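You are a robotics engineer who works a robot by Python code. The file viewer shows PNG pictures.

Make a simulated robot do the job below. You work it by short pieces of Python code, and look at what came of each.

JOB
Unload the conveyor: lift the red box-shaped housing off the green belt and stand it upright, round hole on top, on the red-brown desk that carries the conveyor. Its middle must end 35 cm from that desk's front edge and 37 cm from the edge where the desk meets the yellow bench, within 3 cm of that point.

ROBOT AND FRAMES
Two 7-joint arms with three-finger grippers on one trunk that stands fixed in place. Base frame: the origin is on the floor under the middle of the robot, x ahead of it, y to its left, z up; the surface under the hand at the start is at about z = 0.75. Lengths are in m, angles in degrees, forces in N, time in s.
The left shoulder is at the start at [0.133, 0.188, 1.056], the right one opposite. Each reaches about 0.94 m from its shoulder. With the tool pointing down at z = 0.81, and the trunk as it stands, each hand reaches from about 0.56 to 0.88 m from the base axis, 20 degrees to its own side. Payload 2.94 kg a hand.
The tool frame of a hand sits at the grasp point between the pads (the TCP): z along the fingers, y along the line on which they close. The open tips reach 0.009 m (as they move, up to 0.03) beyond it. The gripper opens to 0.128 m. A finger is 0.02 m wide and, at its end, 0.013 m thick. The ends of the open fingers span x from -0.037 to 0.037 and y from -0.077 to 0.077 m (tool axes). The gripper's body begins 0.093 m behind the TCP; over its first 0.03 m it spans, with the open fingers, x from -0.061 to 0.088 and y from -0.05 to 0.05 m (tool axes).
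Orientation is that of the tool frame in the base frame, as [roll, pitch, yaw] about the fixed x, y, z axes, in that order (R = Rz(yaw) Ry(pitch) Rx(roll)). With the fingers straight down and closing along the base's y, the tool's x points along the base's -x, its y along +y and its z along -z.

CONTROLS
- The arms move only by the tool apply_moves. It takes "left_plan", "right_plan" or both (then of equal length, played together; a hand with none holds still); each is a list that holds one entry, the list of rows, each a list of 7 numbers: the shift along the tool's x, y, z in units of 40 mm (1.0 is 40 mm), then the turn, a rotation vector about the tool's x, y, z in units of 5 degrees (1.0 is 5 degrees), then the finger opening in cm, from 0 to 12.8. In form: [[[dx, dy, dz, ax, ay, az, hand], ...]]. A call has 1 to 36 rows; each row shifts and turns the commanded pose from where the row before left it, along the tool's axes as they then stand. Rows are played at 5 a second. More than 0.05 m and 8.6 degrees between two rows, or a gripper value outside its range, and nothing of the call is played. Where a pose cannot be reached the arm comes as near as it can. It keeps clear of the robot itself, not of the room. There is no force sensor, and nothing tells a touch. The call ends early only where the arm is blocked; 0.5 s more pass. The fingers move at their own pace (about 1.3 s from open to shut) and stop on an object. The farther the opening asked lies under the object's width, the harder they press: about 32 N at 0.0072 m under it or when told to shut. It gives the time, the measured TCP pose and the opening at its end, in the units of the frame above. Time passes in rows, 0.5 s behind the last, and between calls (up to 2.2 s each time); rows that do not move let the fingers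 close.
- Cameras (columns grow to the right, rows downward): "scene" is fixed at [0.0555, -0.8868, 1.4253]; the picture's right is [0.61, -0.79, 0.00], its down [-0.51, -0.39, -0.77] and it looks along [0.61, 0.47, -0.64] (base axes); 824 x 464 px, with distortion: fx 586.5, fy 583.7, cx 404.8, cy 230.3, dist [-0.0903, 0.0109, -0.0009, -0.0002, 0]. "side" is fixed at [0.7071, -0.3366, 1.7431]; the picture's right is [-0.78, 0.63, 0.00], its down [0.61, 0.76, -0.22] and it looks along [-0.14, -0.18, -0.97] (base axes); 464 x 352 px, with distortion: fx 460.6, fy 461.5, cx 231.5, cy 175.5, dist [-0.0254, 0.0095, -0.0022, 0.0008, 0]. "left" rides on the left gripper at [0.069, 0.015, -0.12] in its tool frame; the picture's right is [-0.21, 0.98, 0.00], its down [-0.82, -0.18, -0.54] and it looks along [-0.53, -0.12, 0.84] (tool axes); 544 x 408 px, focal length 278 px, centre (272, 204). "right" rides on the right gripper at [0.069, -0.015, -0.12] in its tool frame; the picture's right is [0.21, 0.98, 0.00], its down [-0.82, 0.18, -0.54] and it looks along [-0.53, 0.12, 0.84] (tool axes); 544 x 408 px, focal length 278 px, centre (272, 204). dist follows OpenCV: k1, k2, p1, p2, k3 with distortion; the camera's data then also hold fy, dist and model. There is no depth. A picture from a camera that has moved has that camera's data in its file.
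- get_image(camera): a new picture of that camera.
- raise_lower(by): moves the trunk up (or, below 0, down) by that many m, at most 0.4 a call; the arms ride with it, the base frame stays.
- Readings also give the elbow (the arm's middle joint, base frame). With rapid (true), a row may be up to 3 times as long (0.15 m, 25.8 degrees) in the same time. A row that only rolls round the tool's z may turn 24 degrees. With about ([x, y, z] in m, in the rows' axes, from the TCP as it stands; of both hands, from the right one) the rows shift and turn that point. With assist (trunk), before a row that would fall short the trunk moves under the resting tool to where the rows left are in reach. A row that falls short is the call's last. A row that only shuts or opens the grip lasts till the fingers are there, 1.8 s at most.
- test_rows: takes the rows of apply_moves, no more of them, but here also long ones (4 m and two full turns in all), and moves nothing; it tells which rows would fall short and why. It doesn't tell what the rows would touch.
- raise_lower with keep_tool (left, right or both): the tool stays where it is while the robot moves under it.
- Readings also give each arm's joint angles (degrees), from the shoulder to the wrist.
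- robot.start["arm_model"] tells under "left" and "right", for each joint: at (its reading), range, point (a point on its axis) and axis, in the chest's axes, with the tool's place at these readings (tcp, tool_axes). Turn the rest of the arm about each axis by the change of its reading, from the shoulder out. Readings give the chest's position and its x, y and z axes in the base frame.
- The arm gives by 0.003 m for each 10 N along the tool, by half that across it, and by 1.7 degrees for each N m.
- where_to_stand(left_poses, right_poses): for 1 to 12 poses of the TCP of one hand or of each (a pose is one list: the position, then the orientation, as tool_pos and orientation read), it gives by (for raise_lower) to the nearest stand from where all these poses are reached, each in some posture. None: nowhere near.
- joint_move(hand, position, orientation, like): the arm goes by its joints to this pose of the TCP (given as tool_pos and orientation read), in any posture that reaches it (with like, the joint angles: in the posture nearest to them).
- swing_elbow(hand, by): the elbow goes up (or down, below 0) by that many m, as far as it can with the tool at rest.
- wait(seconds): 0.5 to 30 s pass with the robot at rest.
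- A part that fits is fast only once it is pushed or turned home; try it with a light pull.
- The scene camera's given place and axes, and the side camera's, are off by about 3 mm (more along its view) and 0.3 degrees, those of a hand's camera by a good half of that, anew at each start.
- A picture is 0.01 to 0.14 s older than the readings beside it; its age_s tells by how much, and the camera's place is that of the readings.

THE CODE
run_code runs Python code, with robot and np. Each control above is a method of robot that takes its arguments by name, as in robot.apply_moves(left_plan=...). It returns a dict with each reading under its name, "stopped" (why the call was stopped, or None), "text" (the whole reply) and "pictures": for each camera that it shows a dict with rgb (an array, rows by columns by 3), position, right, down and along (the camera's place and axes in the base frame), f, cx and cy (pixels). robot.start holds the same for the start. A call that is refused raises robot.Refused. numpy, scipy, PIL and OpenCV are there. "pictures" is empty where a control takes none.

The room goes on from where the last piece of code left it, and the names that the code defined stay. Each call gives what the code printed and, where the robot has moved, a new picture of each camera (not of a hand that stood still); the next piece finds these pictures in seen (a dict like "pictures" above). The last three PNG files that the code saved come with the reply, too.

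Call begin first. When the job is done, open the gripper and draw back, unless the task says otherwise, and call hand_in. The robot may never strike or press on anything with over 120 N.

Request:
begin()

```text
The code runs in /workdir/runs/start0.
t: 0.0
left_tool_pos: [0.4779, -0.0894, 1.0302]
left_orientation: [180.0, 0.0, -179.9]
left_opening: 0.1278
left_joint angles: [131.6, 37.2, -50.5, 101.2, 104.1, -115.2, 98.1]
left_elbow: [0.4943, 0.2099, 1.1198]
right_tool_pos: [0.4629, -0.4911, 0.988]
right_orientation: [180.0, 0.0, 180.0]
right_opening: 0.128
right_joint angles: [62.3, 137.0, -35.2, 101.7, 129.2, -79.4, 1.6]
right_elbow: [0.1276, -0.4762, 1.2695]
trunk travel left (down, up): [-0.25, 0.297]
chest position: [0.0835, 0.0003, 1.0501]
chest axes: [[0.7985, 0.0001, -0.602], [-0.0002, 1.0, 0.0], [0.602, 0.0001, 0.7985]]
at 0 s; pictures: scene, right, left, side
```

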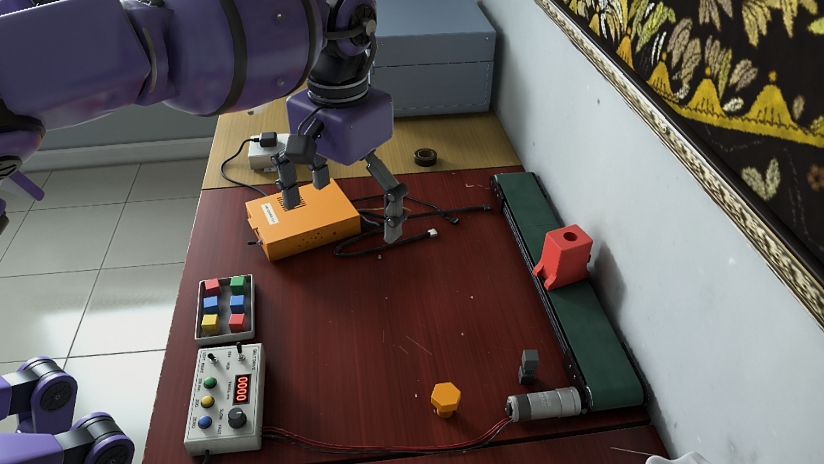

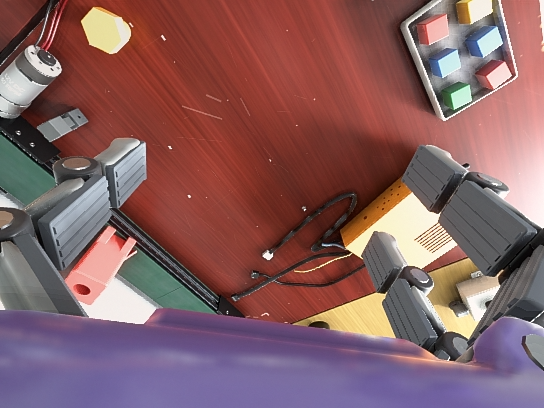

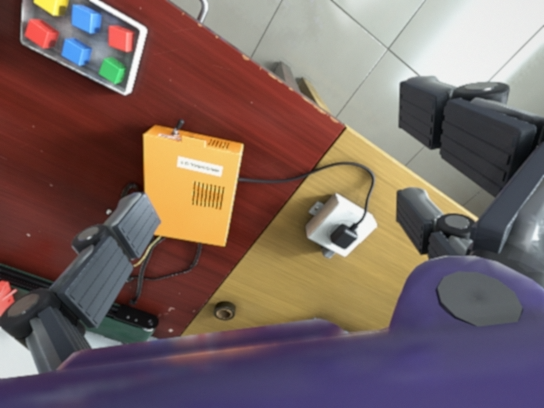

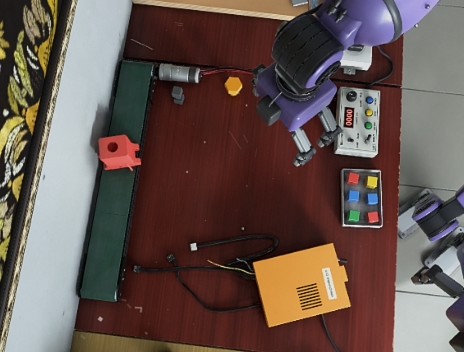

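```python
import numpy as np, cv2
from PIL import Image
st=robot.start
print(st.keys())
for k,p in st['pictures'].items():
    print(k,{a:(b if a!='rgb' else b.shape) for a,b in p.items()})
print(st['arm_model'])
def save(p,name,s=2,box=None):
    im=Image.fromarray(p['rgb'])
    if box: im=im.crop(box)
    im=im.resize((int(im.width*s),int(im.height*s)),Image.BICUBIC); im.save(name)
save(st['pictures']['scene'],'a.png',2)
save(st['pictures']['side'],'b.png',3)
save(st['pictures']['scene'],'c.png',8,(500,200,630,310))
```

```text
dict_keys(['stopped', 'text', 't', 'left_tool_pos', 'left_orientation', 'left_opening', 'left_joint angles', 'left_elbow', 'right_tool_pos', 'right_orientation', 'right_opening', 'right_joint angles', 'right_elbow', 'trunk travel left (down, up)', 'chest position', 'chest axes', 'pictures', 'arm_model'])
scene {'position': array([ 0.0555, -0.8868,  1.4253]), 'right': array([ 0.6075, -0.7943,  0.    ]), 'down': array([-0.5108, -0.3907, -0.7658]), 'along': array([ 0.6082,  0.4652, -0.6431]), 'f': 586.5, 'cx': 404.8, 'cy': 230.3, 'fy': 583.7, 'dist': array([-0.0903,  0.0109, -0.0009, -0.0002,  0.    ]), 'model': 'radial', 'age_s': 0.028, 'rgb': (464, 824, 3)}
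right {'position': array([ 0.3943, -0.5062,  1.1095]), 'right': array([-2.157e-01,  9.765e-01, -3.000e-04]), 'down': array([0.8216, 0.1817, 0.5403]), 'along': array([ 0.5277,  0.1162, -0.8415]), 'f': 277.9, 'cx': 272.0, 'cy': 204.0, 'age_s': 0.041, 'rgb': (408, 544, 3)}
left {'position': array([ 0.4104, -0.0755,  1.1505]), 'right': array([ 2.136e-01,  9.769e-01, -1.000e-04]), 'down': array([ 0.8213, -0.1795,  0.5417]), 'along': array([ 0.5292, -0.1158, -0.8406]), 'f': 277.9, 'cx': 272.0, 'cy': 204.0, 'age_s': 0.034, 'rgb': (408, 544, 3)}
side {'position': array([ 0.7071, -0.3366,  1.7431]), 'right': array([-0.7803,  0.6253,  0.    ]), 'down': array([ 0.6093,  0.7604, -0.2248]), 'along': array([-0.1405, -0.1754, -0.9744]), 'f': 460.6, 'cx': 231.5, 'cy': 175.5, 'fy': 461.5, 'dist': array([-0.0254,  0.0095, -0.0022,  0.0008,  0.    ]), 'model': 'radial', 'age_s': 0.033, 'rgb': (352, 464, 3)}
{'left': {'at': [131.6, 37.18, -50.54, 101.2, 104.1, -115.17, 98.1], 'range': [[-66.0, 170.0], [-23.0, 147.0], [-147.0, 147.0], [2.0, 144.0], [-164.0, 164.0], [-115.0, 115.0], [-172.0, 172.0]], 'point': [[0.02, 0.1256, 0.0], [0.0361, 0.188, 0.0343], [0.1129, 0.2035, 0.1104], [0.2849, 0.2121, 0.3007], [0.2667, 0.1147, 0.353], [0.1852, -0.0901, 0.4132], [0.2183, -0.0901, 0.3693]], 'axis': [[0.0, -0.9553, -0.2955], [-0.6639, -0.221, 0.7144], [-0.7028, -0.1422, -0.6971], [0.6751, -0.4426, -0.5903], [0.3568, 0.8962, -0.2639], [-0.7908, 0.1393, -0.596], [-0.6019, 0.0002, 0.7986]], 'slides': [False, False, False, False, False, False, False], 'tcp': [0.3285, -0.0901, 0.2232], 'tool_axes': [[-0.7986, -0.0016, -0.6019], [-0.0011, 1.0, -0.0011], [0.6019, -0.0002, -0.7986]]}, 'right': {'at': [62.32, 137.03, -35.24, 101.73, 129.24, -79.44, 1.64], 'range': [[-66.0, 170.0], [-23.0, 147.0], [-147.0, 147.0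], [2.0, 144.0], [-164.0, 164.0], [-115.0, 115.0], [-172.0, 172.0]], 'point': [[0.02, -0.1256, 0.0], [0.0391, -0.1952, 0.011], [-0.009, -0.2782, 0.0631], [-0.0956, -0.476, 0.202], [-0.0076, -0.4971, 0.268], [0.1969, -0.4907, 0.3698], [0.23, -0.4907, 0.3258]], 'axis': [[0.0, -0.9553, 0.2955], [-0.4645, -0.2617, -0.846], [-0.4407, -0.7604, 0.4772], [-0.3594, 0.6365, 0.6824], [0.895, 0.0281, 0.4452], [0.0227, -0.9996, 0.0174], [0.602, -0.0002, -0.7985]], 'slides': [False, False, False, False, False, False, False], 'tcp': [0.3401, -0.4907, 0.1797], 'tool_axes': [[-0.7985, 0.0, -0.602], [0.0001, 1.0, -0.0002], [0.602, -0.0002, -0.7985]]}}
at 0 s; pictures: a.png, b.png, c.png
```

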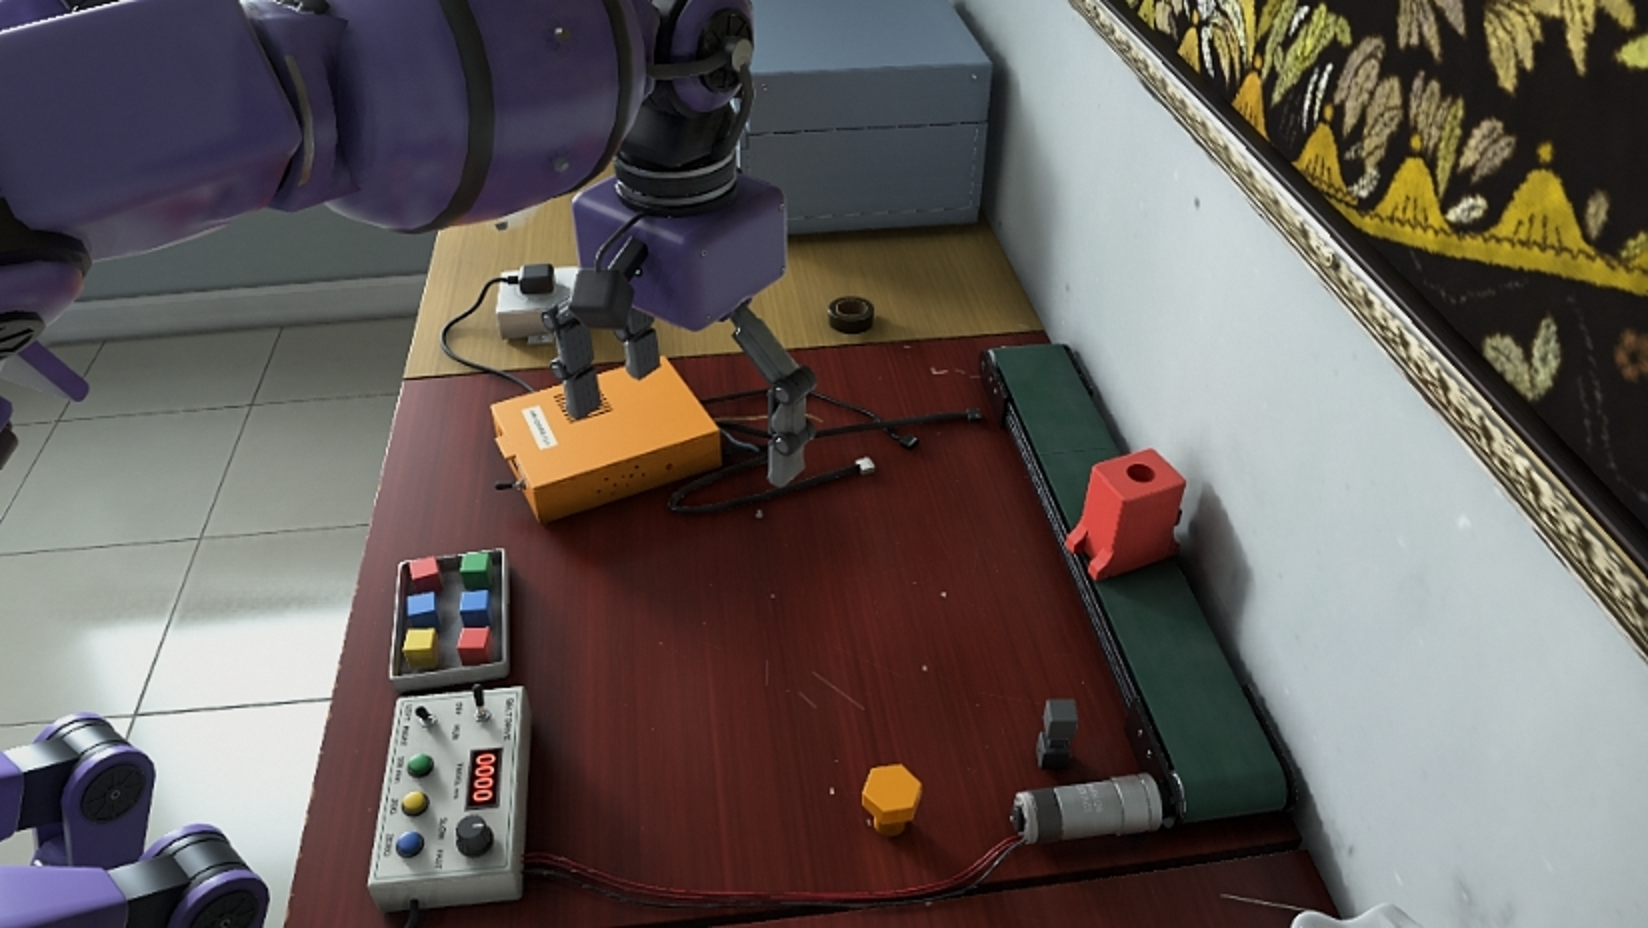

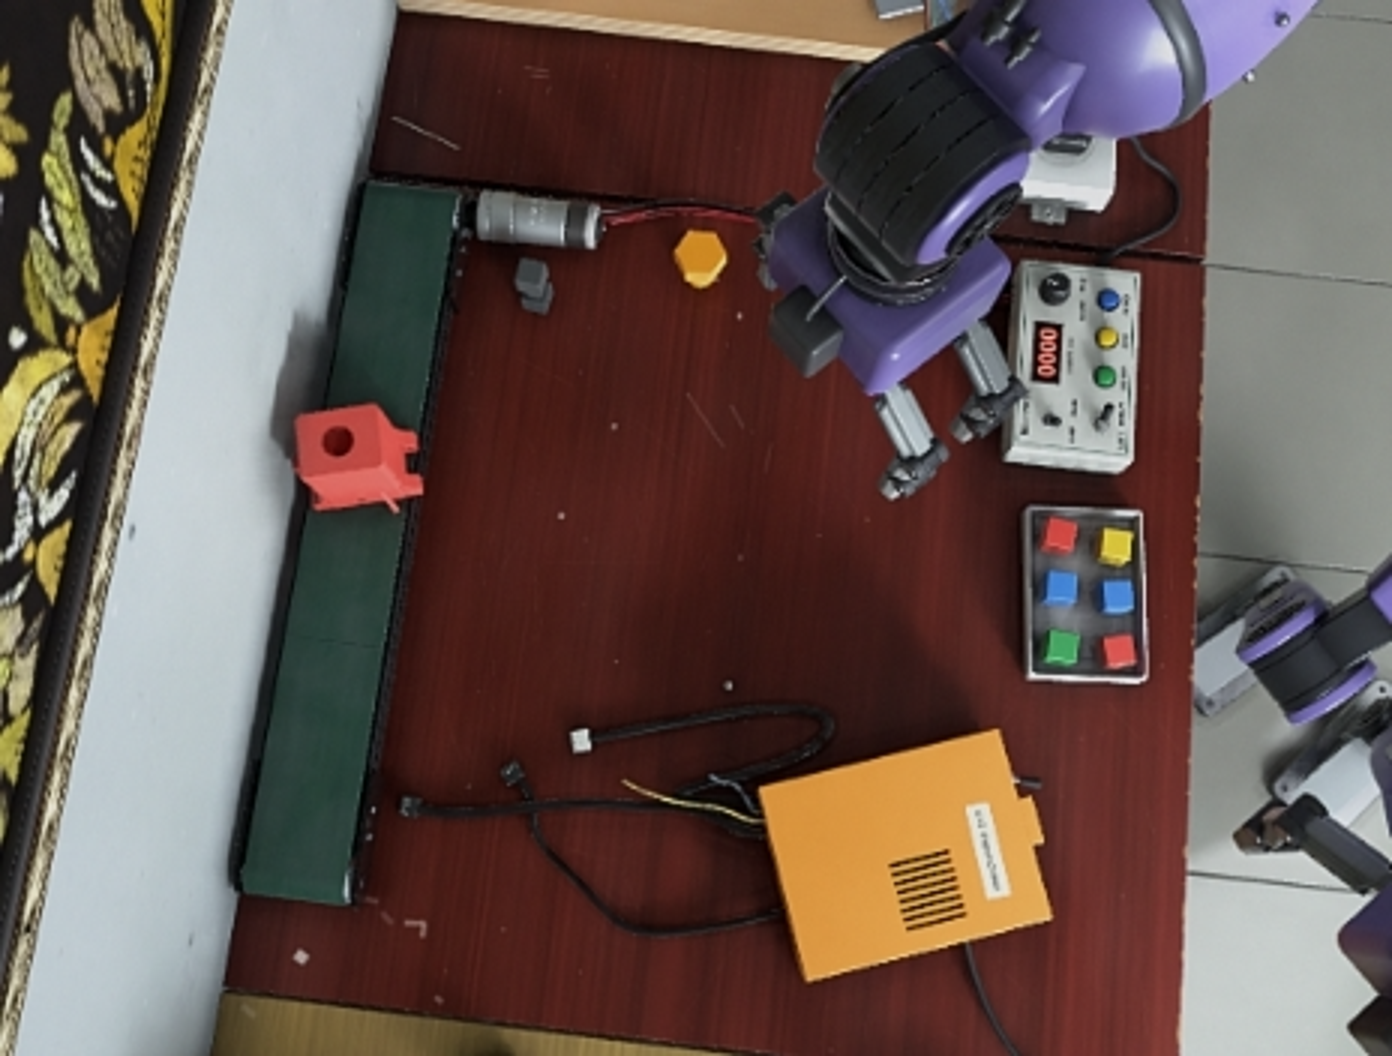

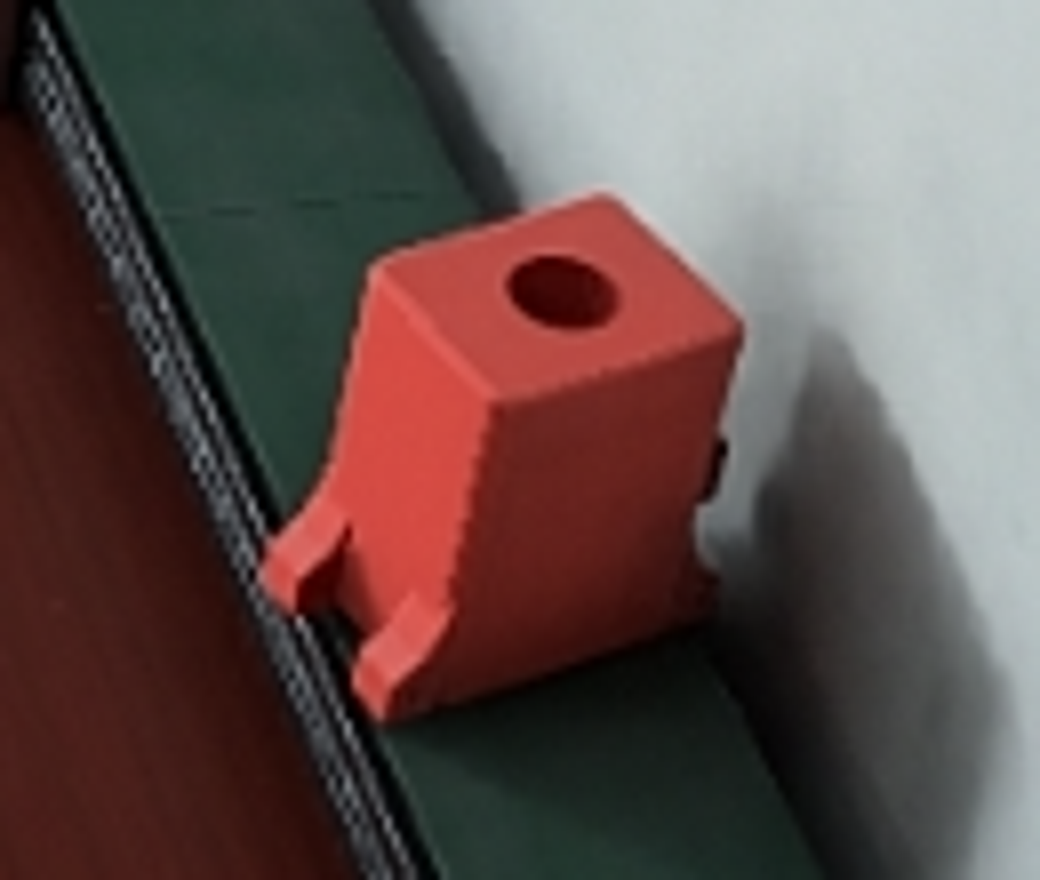

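```python
P0=st['pictures']
def ray(p,u,v):
    fy=p.get('fy',p['f'])
    K=np.array([[p['f'],0,p['cx']],[0,fy,p['cy']],[0,0,1]])
    d=p.get('dist',np.zeros(5))
    x,y=cv2.undistortPoints(np.array([[[u,v]]],float),K,np.array(d,float))[0,0]
    r=x*p['right']+y*p['down']+p['along']
    return np.array(p['position']),r/np.linalg.norm(r)
def onz(p,u,v,z):
    o,r=ray(p,u,v); return o+r*(z-o[2])/r[2]
def proj(p,X):
    X=np.atleast_2d(X)-p['position']
    c=np.stack([X@p['right'],X@p['down'],X@p['along']],1)
    K=np.array([[p['f'],0,p['cx']],[0,p.get('fy',p['f']),p['cy']],[0,0,1]])
    return cv2.projectPoints(c,np.zeros(3),np.zeros(3),K,np.array(p.get('dist',np.zeros(5)),float))[0][:,0]
def tri(*obs):
    A=np.zeros((3,3));b=np.zeros(3);R=[]
    for p,u,v in obs:
        o,r=ray(p,u,v);M=np.eye(3)-np.outer(r,r);A+=M;b+=M@o;R.append((o,M))
    X=np.linalg.solve(A,b)
    return X,[round(float(np.linalg.norm(M@(X-o))),4) for o,M in R]
np.set_printoptions(precision=4,suppress=True)
sc,sd=P0['scene'],P0['side']
def c8(u,v): return (500+u/8-.5,200+v/8-.5)
def s3(u,v): return (u/3-.5,v/3-.5)
def s2(u,v): return (u/2-.5,v/2-.5)
print('hole',tri((sc,*c8(563,291)),(sd,*s3(338,439))))
print('speck',tri((sc,*s2(943,594)),(sd,*s3(561,516))))
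print('speck',tri((sc,*s2(924,668)),(sd,*s3(614,426))))
print('speck',tri((sc,*s2(832,791)),(sd,*s3(739,316))))
save(sd,'a.png',12,(85,120,155,185))
save(P0['right'],'b.png',3)
save(P0['left'],'c.png',3)
```

```text
hole (array([ 0.726 , -0.6863,  0.8658]), [0.0039, 0.0039])
speck (array([ 0.6335, -0.5823,  0.7468]), [0.0041, 0.0041])
speck (array([ 0.5601, -0.6124,  0.7473]), [0.0041, 0.0041])
speck (array([ 0.4314, -0.6222,  0.7472]), [0.0037, 0.0037])
at 0 s; pictures: a.png, b.png, c.png
```

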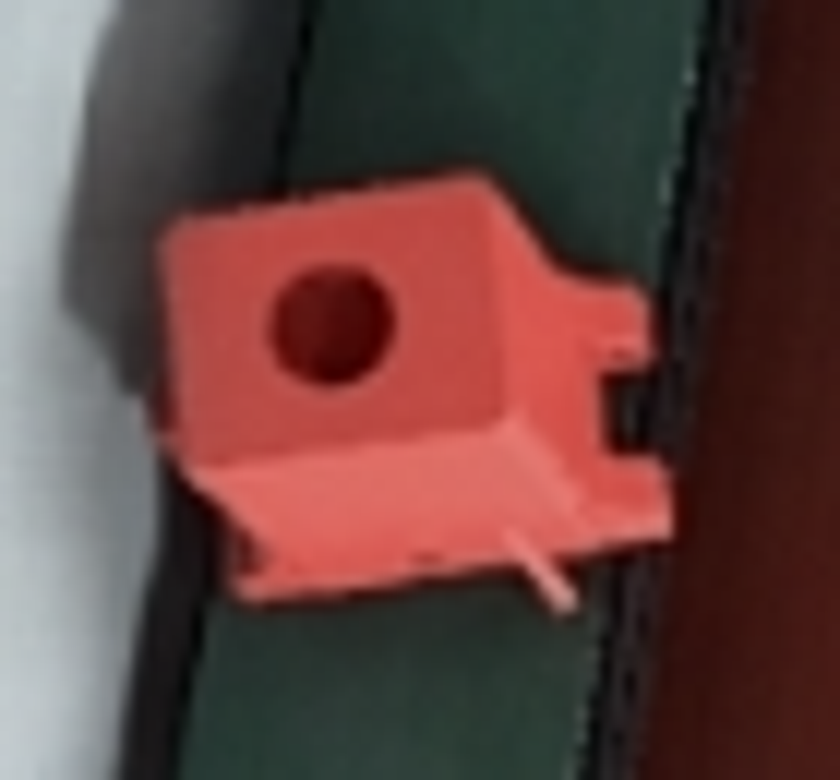

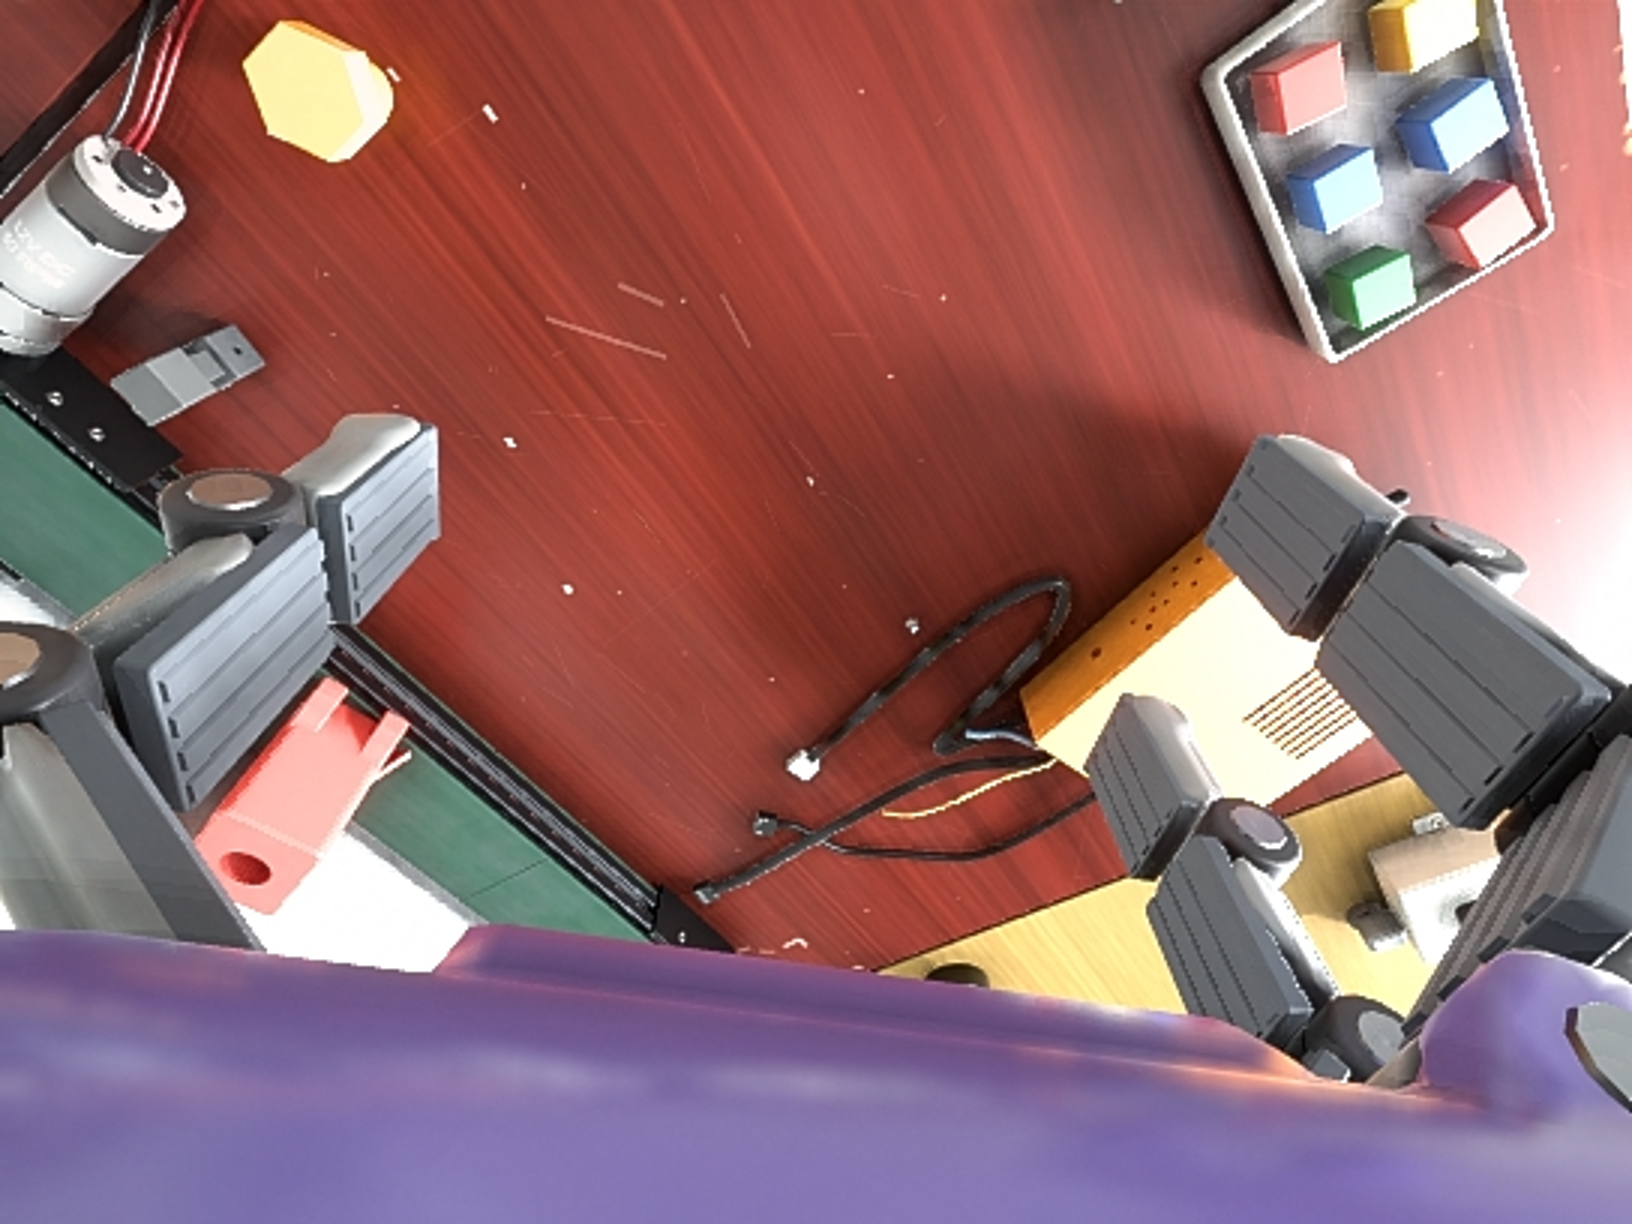

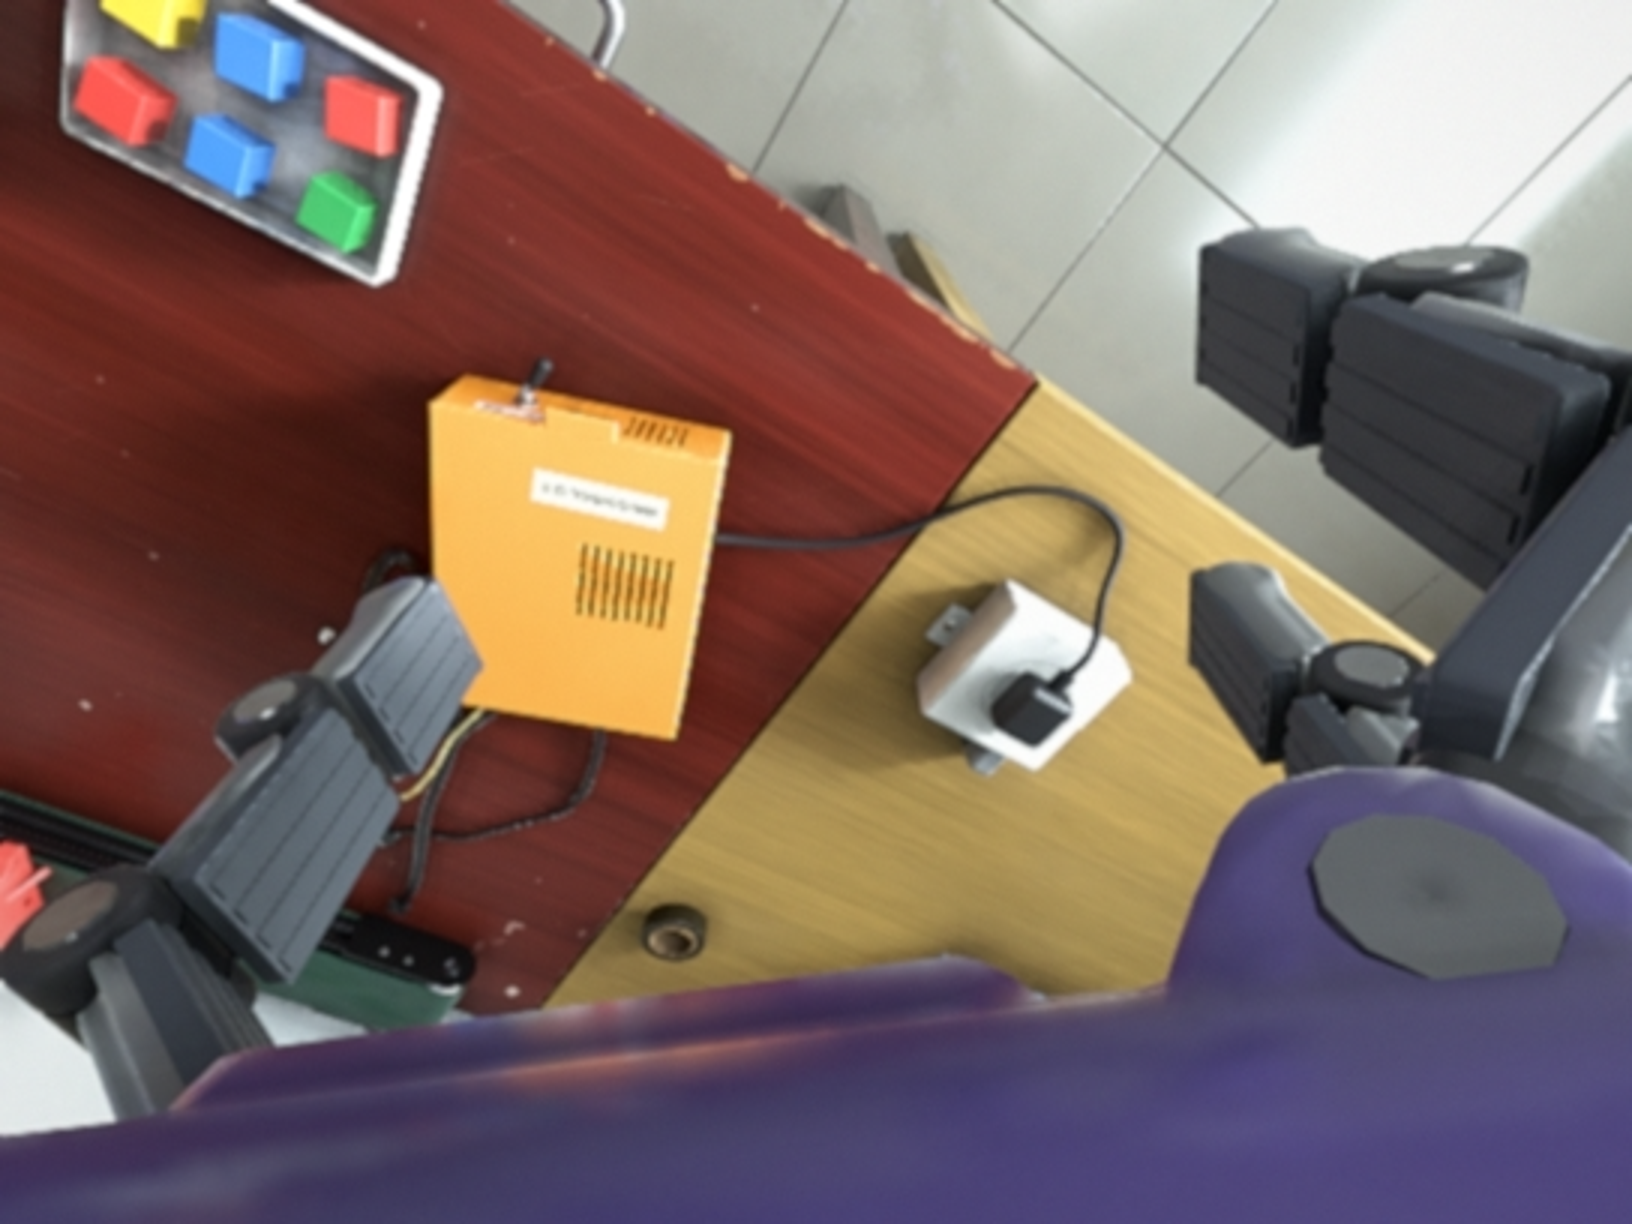

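```python
rt,lf=P0['right'],P0['left']
def d12(u,v): return (85+u/12-.5,120+v/12-.5)
print('hole',tri((sc,*c8(563,291)),(sd,*s3(338,439)),(rt,*s3(245,868))))
for a in [((sc,*s2(943,594)),(sd,*s3(561,516)),(rt,*s3(568,589)),(lf,*s3(85,705))),
          ((sc,*s2(924,668)),(sd,*s3(614,426)),(rt,*s3(510,442))),
          ((sc,*s2(832,791)),(sd,*s3(739,316)),(rt,*s3(490,113)))]:
    print(tri(*a)); print([onz(*o,0.75) for o in a])
Z=0.75
print('front')
F={}
F['sc']=[onz(sc,*s2(*q),Z) for q in [(403,379),(370,525),(332,690),(286,920)]]
F['sd']=[onz(sd,*s3(*q),Z) for q in [(1205,265),(1197,560),(1187,870),(1177,1050)]]
F['lf']=[onz(lf,*s3(*q),Z) for q in [(500,0),(755,176),(1038,378)]]
for k in F: print(k,np.array(F[k]))
print('seam')
S={}
S['sc']=[onz(sc,*s2(*q),Z) for q in [(403,379),(700,355),(1043,331)]]
S['sd']=[onz(sd,*s3(*q),Z) for q in [(224,991),(500,1027),(700,1052)]]
S['lf']=[onz(lf,*s3(*q),Z) for q in [(1038,378),(800,683),(545,1003)]]
S['rt']=[onz(rt,*s3(*q),Z) for q in [(880,969),(1130,876),(1400,773)]]
for k in S: print(k,np.array(S[k]))
print('wall')
print([onz(sc,*s2(*q),Z) for q in [(1043,331),(1305,850),(1340,920),(990,226)]])
print([onz(sd,*s3(*q),Z) for q in [(224,991),(370,172),(398,10)]])
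print('top corners')
for z in (0.865,):
    print(np.array([onz(sc,*c8(*q),z) for q in [(372,265),(605,190),(745,325),(495,405)]]))
    print(np.array([onz(sd,*d12(*q),z) for q in [(510,420),(185,470),(158,222),(487,170)]]))
print('foot',tri((sc,*c8(385,722)),(sd,*d12(648,290)),(rt,*s3(330,677))))
```

```text
hole (array([ 0.7263, -0.6859,  0.8663]), [0.004, 0.0039, 0.0009])
(array([ 0.6323, -0.5828,  0.7497]), [0.0044, 0.0043, 0.0006, 0.0019])
[array([ 0.6278, -0.5808,  0.75  ]), array([ 0.6361, -0.5849,  0.75  ]), array([ 0.6325, -0.5823,  0.75  ]), array([ 0.6317, -0.5851,  0.75  ])]
(array([ 0.5602, -0.6126,  0.7478]), [0.0044, 0.0038, 0.0006])
[array([ 0.5552, -0.6105,  0.75  ]), array([ 0.5629, -0.615 ,  0.75  ]), array([ 0.5597, -0.6124,  0.75  ])]
(array([ 0.4313, -0.6225,  0.7476]), [0.0039, 0.0036, 0.0005])
[array([ 0.4274, -0.6205,  0.75  ]), array([ 0.4345, -0.6243,  0.75  ]), array([ 0.4311, -0.6223,  0.75  ])]
front
sc [[ 0.5504 -0.0005  0.75  ]
 [ 0.3992 -0.1518  0.75  ]
 [ 0.2707 -0.2781  0.75  ]
 [ 0.1401 -0.4101  0.75  ]]
sd [[ 0.1268 -0.4316  0.75  ]
 [ 0.2917 -0.2659  0.75  ]
 [ 0.4492 -0.1083  0.75  ]
 [ 0.5364 -0.0246  0.75  ]]
lf [[ 0.3598 -0.1905  0.75  ]
 [ 0.4397 -0.1093  0.75  ]
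 [ 0.553   0.0024  0.75  ]]
seam
sc [[ 0.5504 -0.0005  0.75  ]
 [ 0.7596 -0.2082  0.75  ]
 [ 1.0089 -0.4613  0.75  ]]
sd [[ 1.0227 -0.4634  0.75  ]
 [ 0.8876 -0.3261  0.75  ]
 [ 0.7908 -0.228   0.75  ]]
lf [[ 0.553   0.0024  0.75  ]
 [ 0.7091 -0.1517  0.75  ]
 [ 0.9851 -0.4293  0.75  ]]
rt [[ 0.9013 -0.3492  0.75  ]
 [ 0.772  -0.2174  0.75  ]
 [ 0.6544 -0.1005  0.75  ]]
wall
[array([ 1.0089, -0.4613,  0.75  ]), array([ 0.5752, -0.8963,  0.75  ]), array([ 0.5395, -0.9327,  0.75  ]), array([ 1.1704, -0.3021,  0.75  ])]
[array([ 1.0227, -0.4634,  0.75  ]), array([ 0.5849, -0.899 ,  0.75  ]), array([ 0.484 , -1.0014,  0.75  ])]
top corners
[[ 0.7086 -0.6515  0.865 ]
 [ 0.7558 -0.6769  0.865 ]
 [ 0.7351 -0.7146  0.865 ]
 [ 0.6867 -0.6873  0.865 ]]
[[ 0.7154 -0.6572  0.865 ]
 [ 0.7624 -0.6839  0.865 ]
 [ 0.7414 -0.7217  0.865 ]
 [ 0.6932 -0.6947  0.865 ]]
foot (array([ 0.6813, -0.6851,  0.7879]), [0.0033, 0.0043, 0.0019])
at 0 s; pictures: none, as the robot has not moved
```

```python
from scipy.spatial.transform import Rotation as Rot, Slerp
def onplane(p,u,v,n,d):
    o,r=ray(p,u,v);n=np.array(n,float);return o+r*(d-n@o)/(n@r)
for d in (1.477,1.45):
    print([onplane(sc,*s2(*q),[1,-1,0],d) for q in [(1070,5),(1350,330),(1645,660)]])
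    print([onplane(sd,*s3(*q),[1,-1,0],d) for q in [(228,10),(130,500),(20,1040)]])
def Rtool(yaw,th):
    h=np.array([np.cos(np.radians(yaw)),np.sin(np.radians(yaw)),0]);Zv=np.array([0,0,1.])
    t=np.radians(th);z=np.sin(t)*h-np.cos(t)*Zv;y=np.cross(Zv,h);x=np.cross(y,z)
    return np.stack([x,y,z],1)
cur={'r':st}
def pose(r=None):
    r=r or cur['r']
    return np.array(r['right_tool_pos']),Rot.from_euler('xyz',r['right_orientation'],degrees=True).as_matrix()
def mkrows(p0,R0,p1,R1,op,step=0.02,astep=4):
    rv=Rot.from_matrix(R0.T@R1).as_rotvec()
    n=int(max(1,np.ceil(np.linalg.norm(p1-p0)/step),np.ceil(np.degrees(np.linalg.norm(rv))/astep)))
    rows=[];R=R0
    for i in range(n):
        rows.append([*map(float,R.T@(p1-p0)/n/0.04),*map(float,np.degrees(rv)/n/5),op])
        R=R@Rot.from_rotvec(rv/n).as_matrix()
    return rows
def eul(R): return list(map(float,Rot.from_matrix(R).as_euler('xyz',degrees=True)))
Rg=Rtool(-29.5,35)
G=np.array([0.724,-0.685,0.835]);pre=G-0.12*Rg[:,2]
T=np.array([0.540,-0.508,0.80])
p0,R0=pose()
rows=mkrows(p0,R0,pre,Rg,12.8,0.04,8)+mkrows(pre,Rg,G,Rg,12.8,0.04)+mkrows(G,Rg,G+[-.01,.01,.06],Rg,12.8,0.04)+mkrows(G+[-.01,.01,.06],Rg,T+[0,0,.095],Rg,12.8,0.04)+mkrows(T+[0,0,.095],Rg,T,Rg,12.8,0.04)
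print(len(rows),pre)
print(robot.test_rows(right_plan=[rows])['text'])
```

```text
[array([ 1.0567, -0.4203,  1.0681]), array([ 0.6802, -0.7968,  1.0611]), array([ 0.4989, -0.9781,  1.0691])]
[array([ 0.6285, -0.8485,  1.0668]), array([ 0.8256, -0.6514,  1.0614]), array([ 1.0119, -0.4651,  1.0624])]
[array([ 1.0061, -0.4439,  1.0862]), array([ 0.6486, -0.8014,  1.0795]), array([ 0.4765, -0.9735,  1.0871])]
[array([ 0.6334, -0.8166,  1.109 ]), array([ 0.8182, -0.6318,  1.1039]), array([ 0.9929, -0.4571,  1.1048])]
22 [ 0.6641 -0.6511  0.9333]
every row is in reach
at 0 s; pictures: scene, side
```

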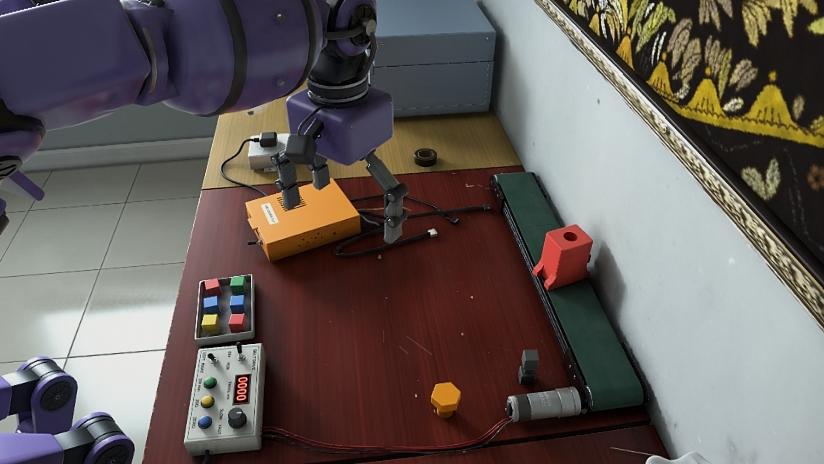

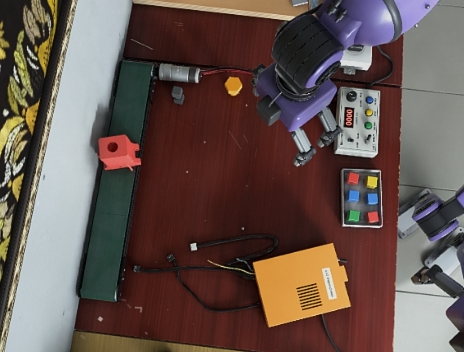

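```python
def go(p1,R1,op,step=0.02,astep=4,extra=0):
    p0,R0=pose()
    rows=mkrows(p0,R0,np.array(p1),R1,op,step,astep)+[[0,0,0,0,0,0,op]]*extra
    r=robot.apply_moves(right_plan=[rows]);cur['r']=r
    print(r['stopped'],r['t'],r['right_tool_pos'],r['right_orientation'],r['right_opening'],r['right_joint angles'],r['right_elbow'],r['chest position'])
    return r
r=go([0.67,-0.56,0.93],Rtool(-45,25),12.8)
```

```text
None 3.1 [0.671, -0.5602, 0.9309] [180.0, 24.8, 135.0] 0.128 [1.3, 132.7, 13.4, 76.3, 111.0, -56.6, 52.9] [0.2727, -0.4609, 1.2243] [0.0835, 0.0002, 1.0501]
at 3 s; pictures: scene, right, side
```

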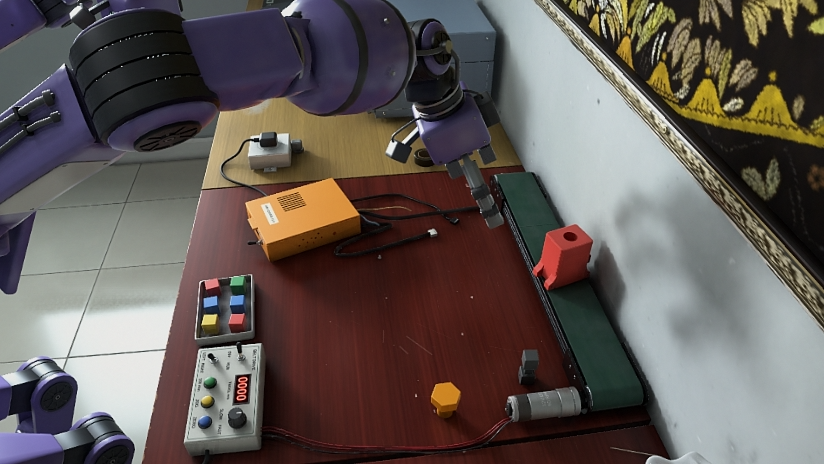

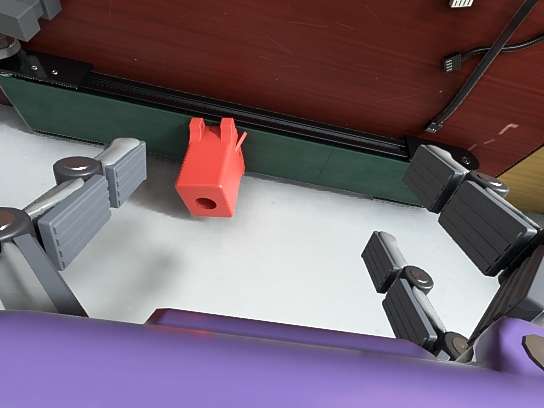

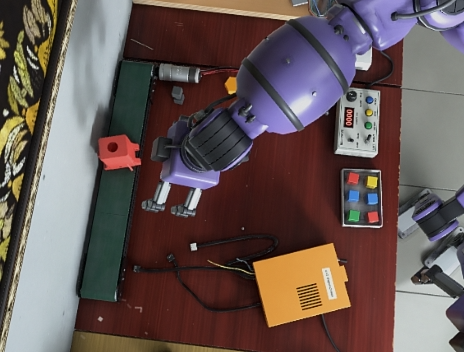

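```python
P1=seen
save(P1['right'],'a.png',8,(160,105,270,230))
r=robot.apply_moves(right_plan=[[[0,0,0,0,0,0,4.3]]*3]);cur['r']=r
P2={k:robot.get_image(camera=k)['pictures'][k] for k in ('right','scene','side')}
print(r['right_opening'])
save(P2['right'],'b.png',3)
save(P2['scene'],'c.png',6,(380,90,620,300))
```

```text
0.0425
at 5 s; pictures: scene, right, side, a.png, b.png, c.png
```

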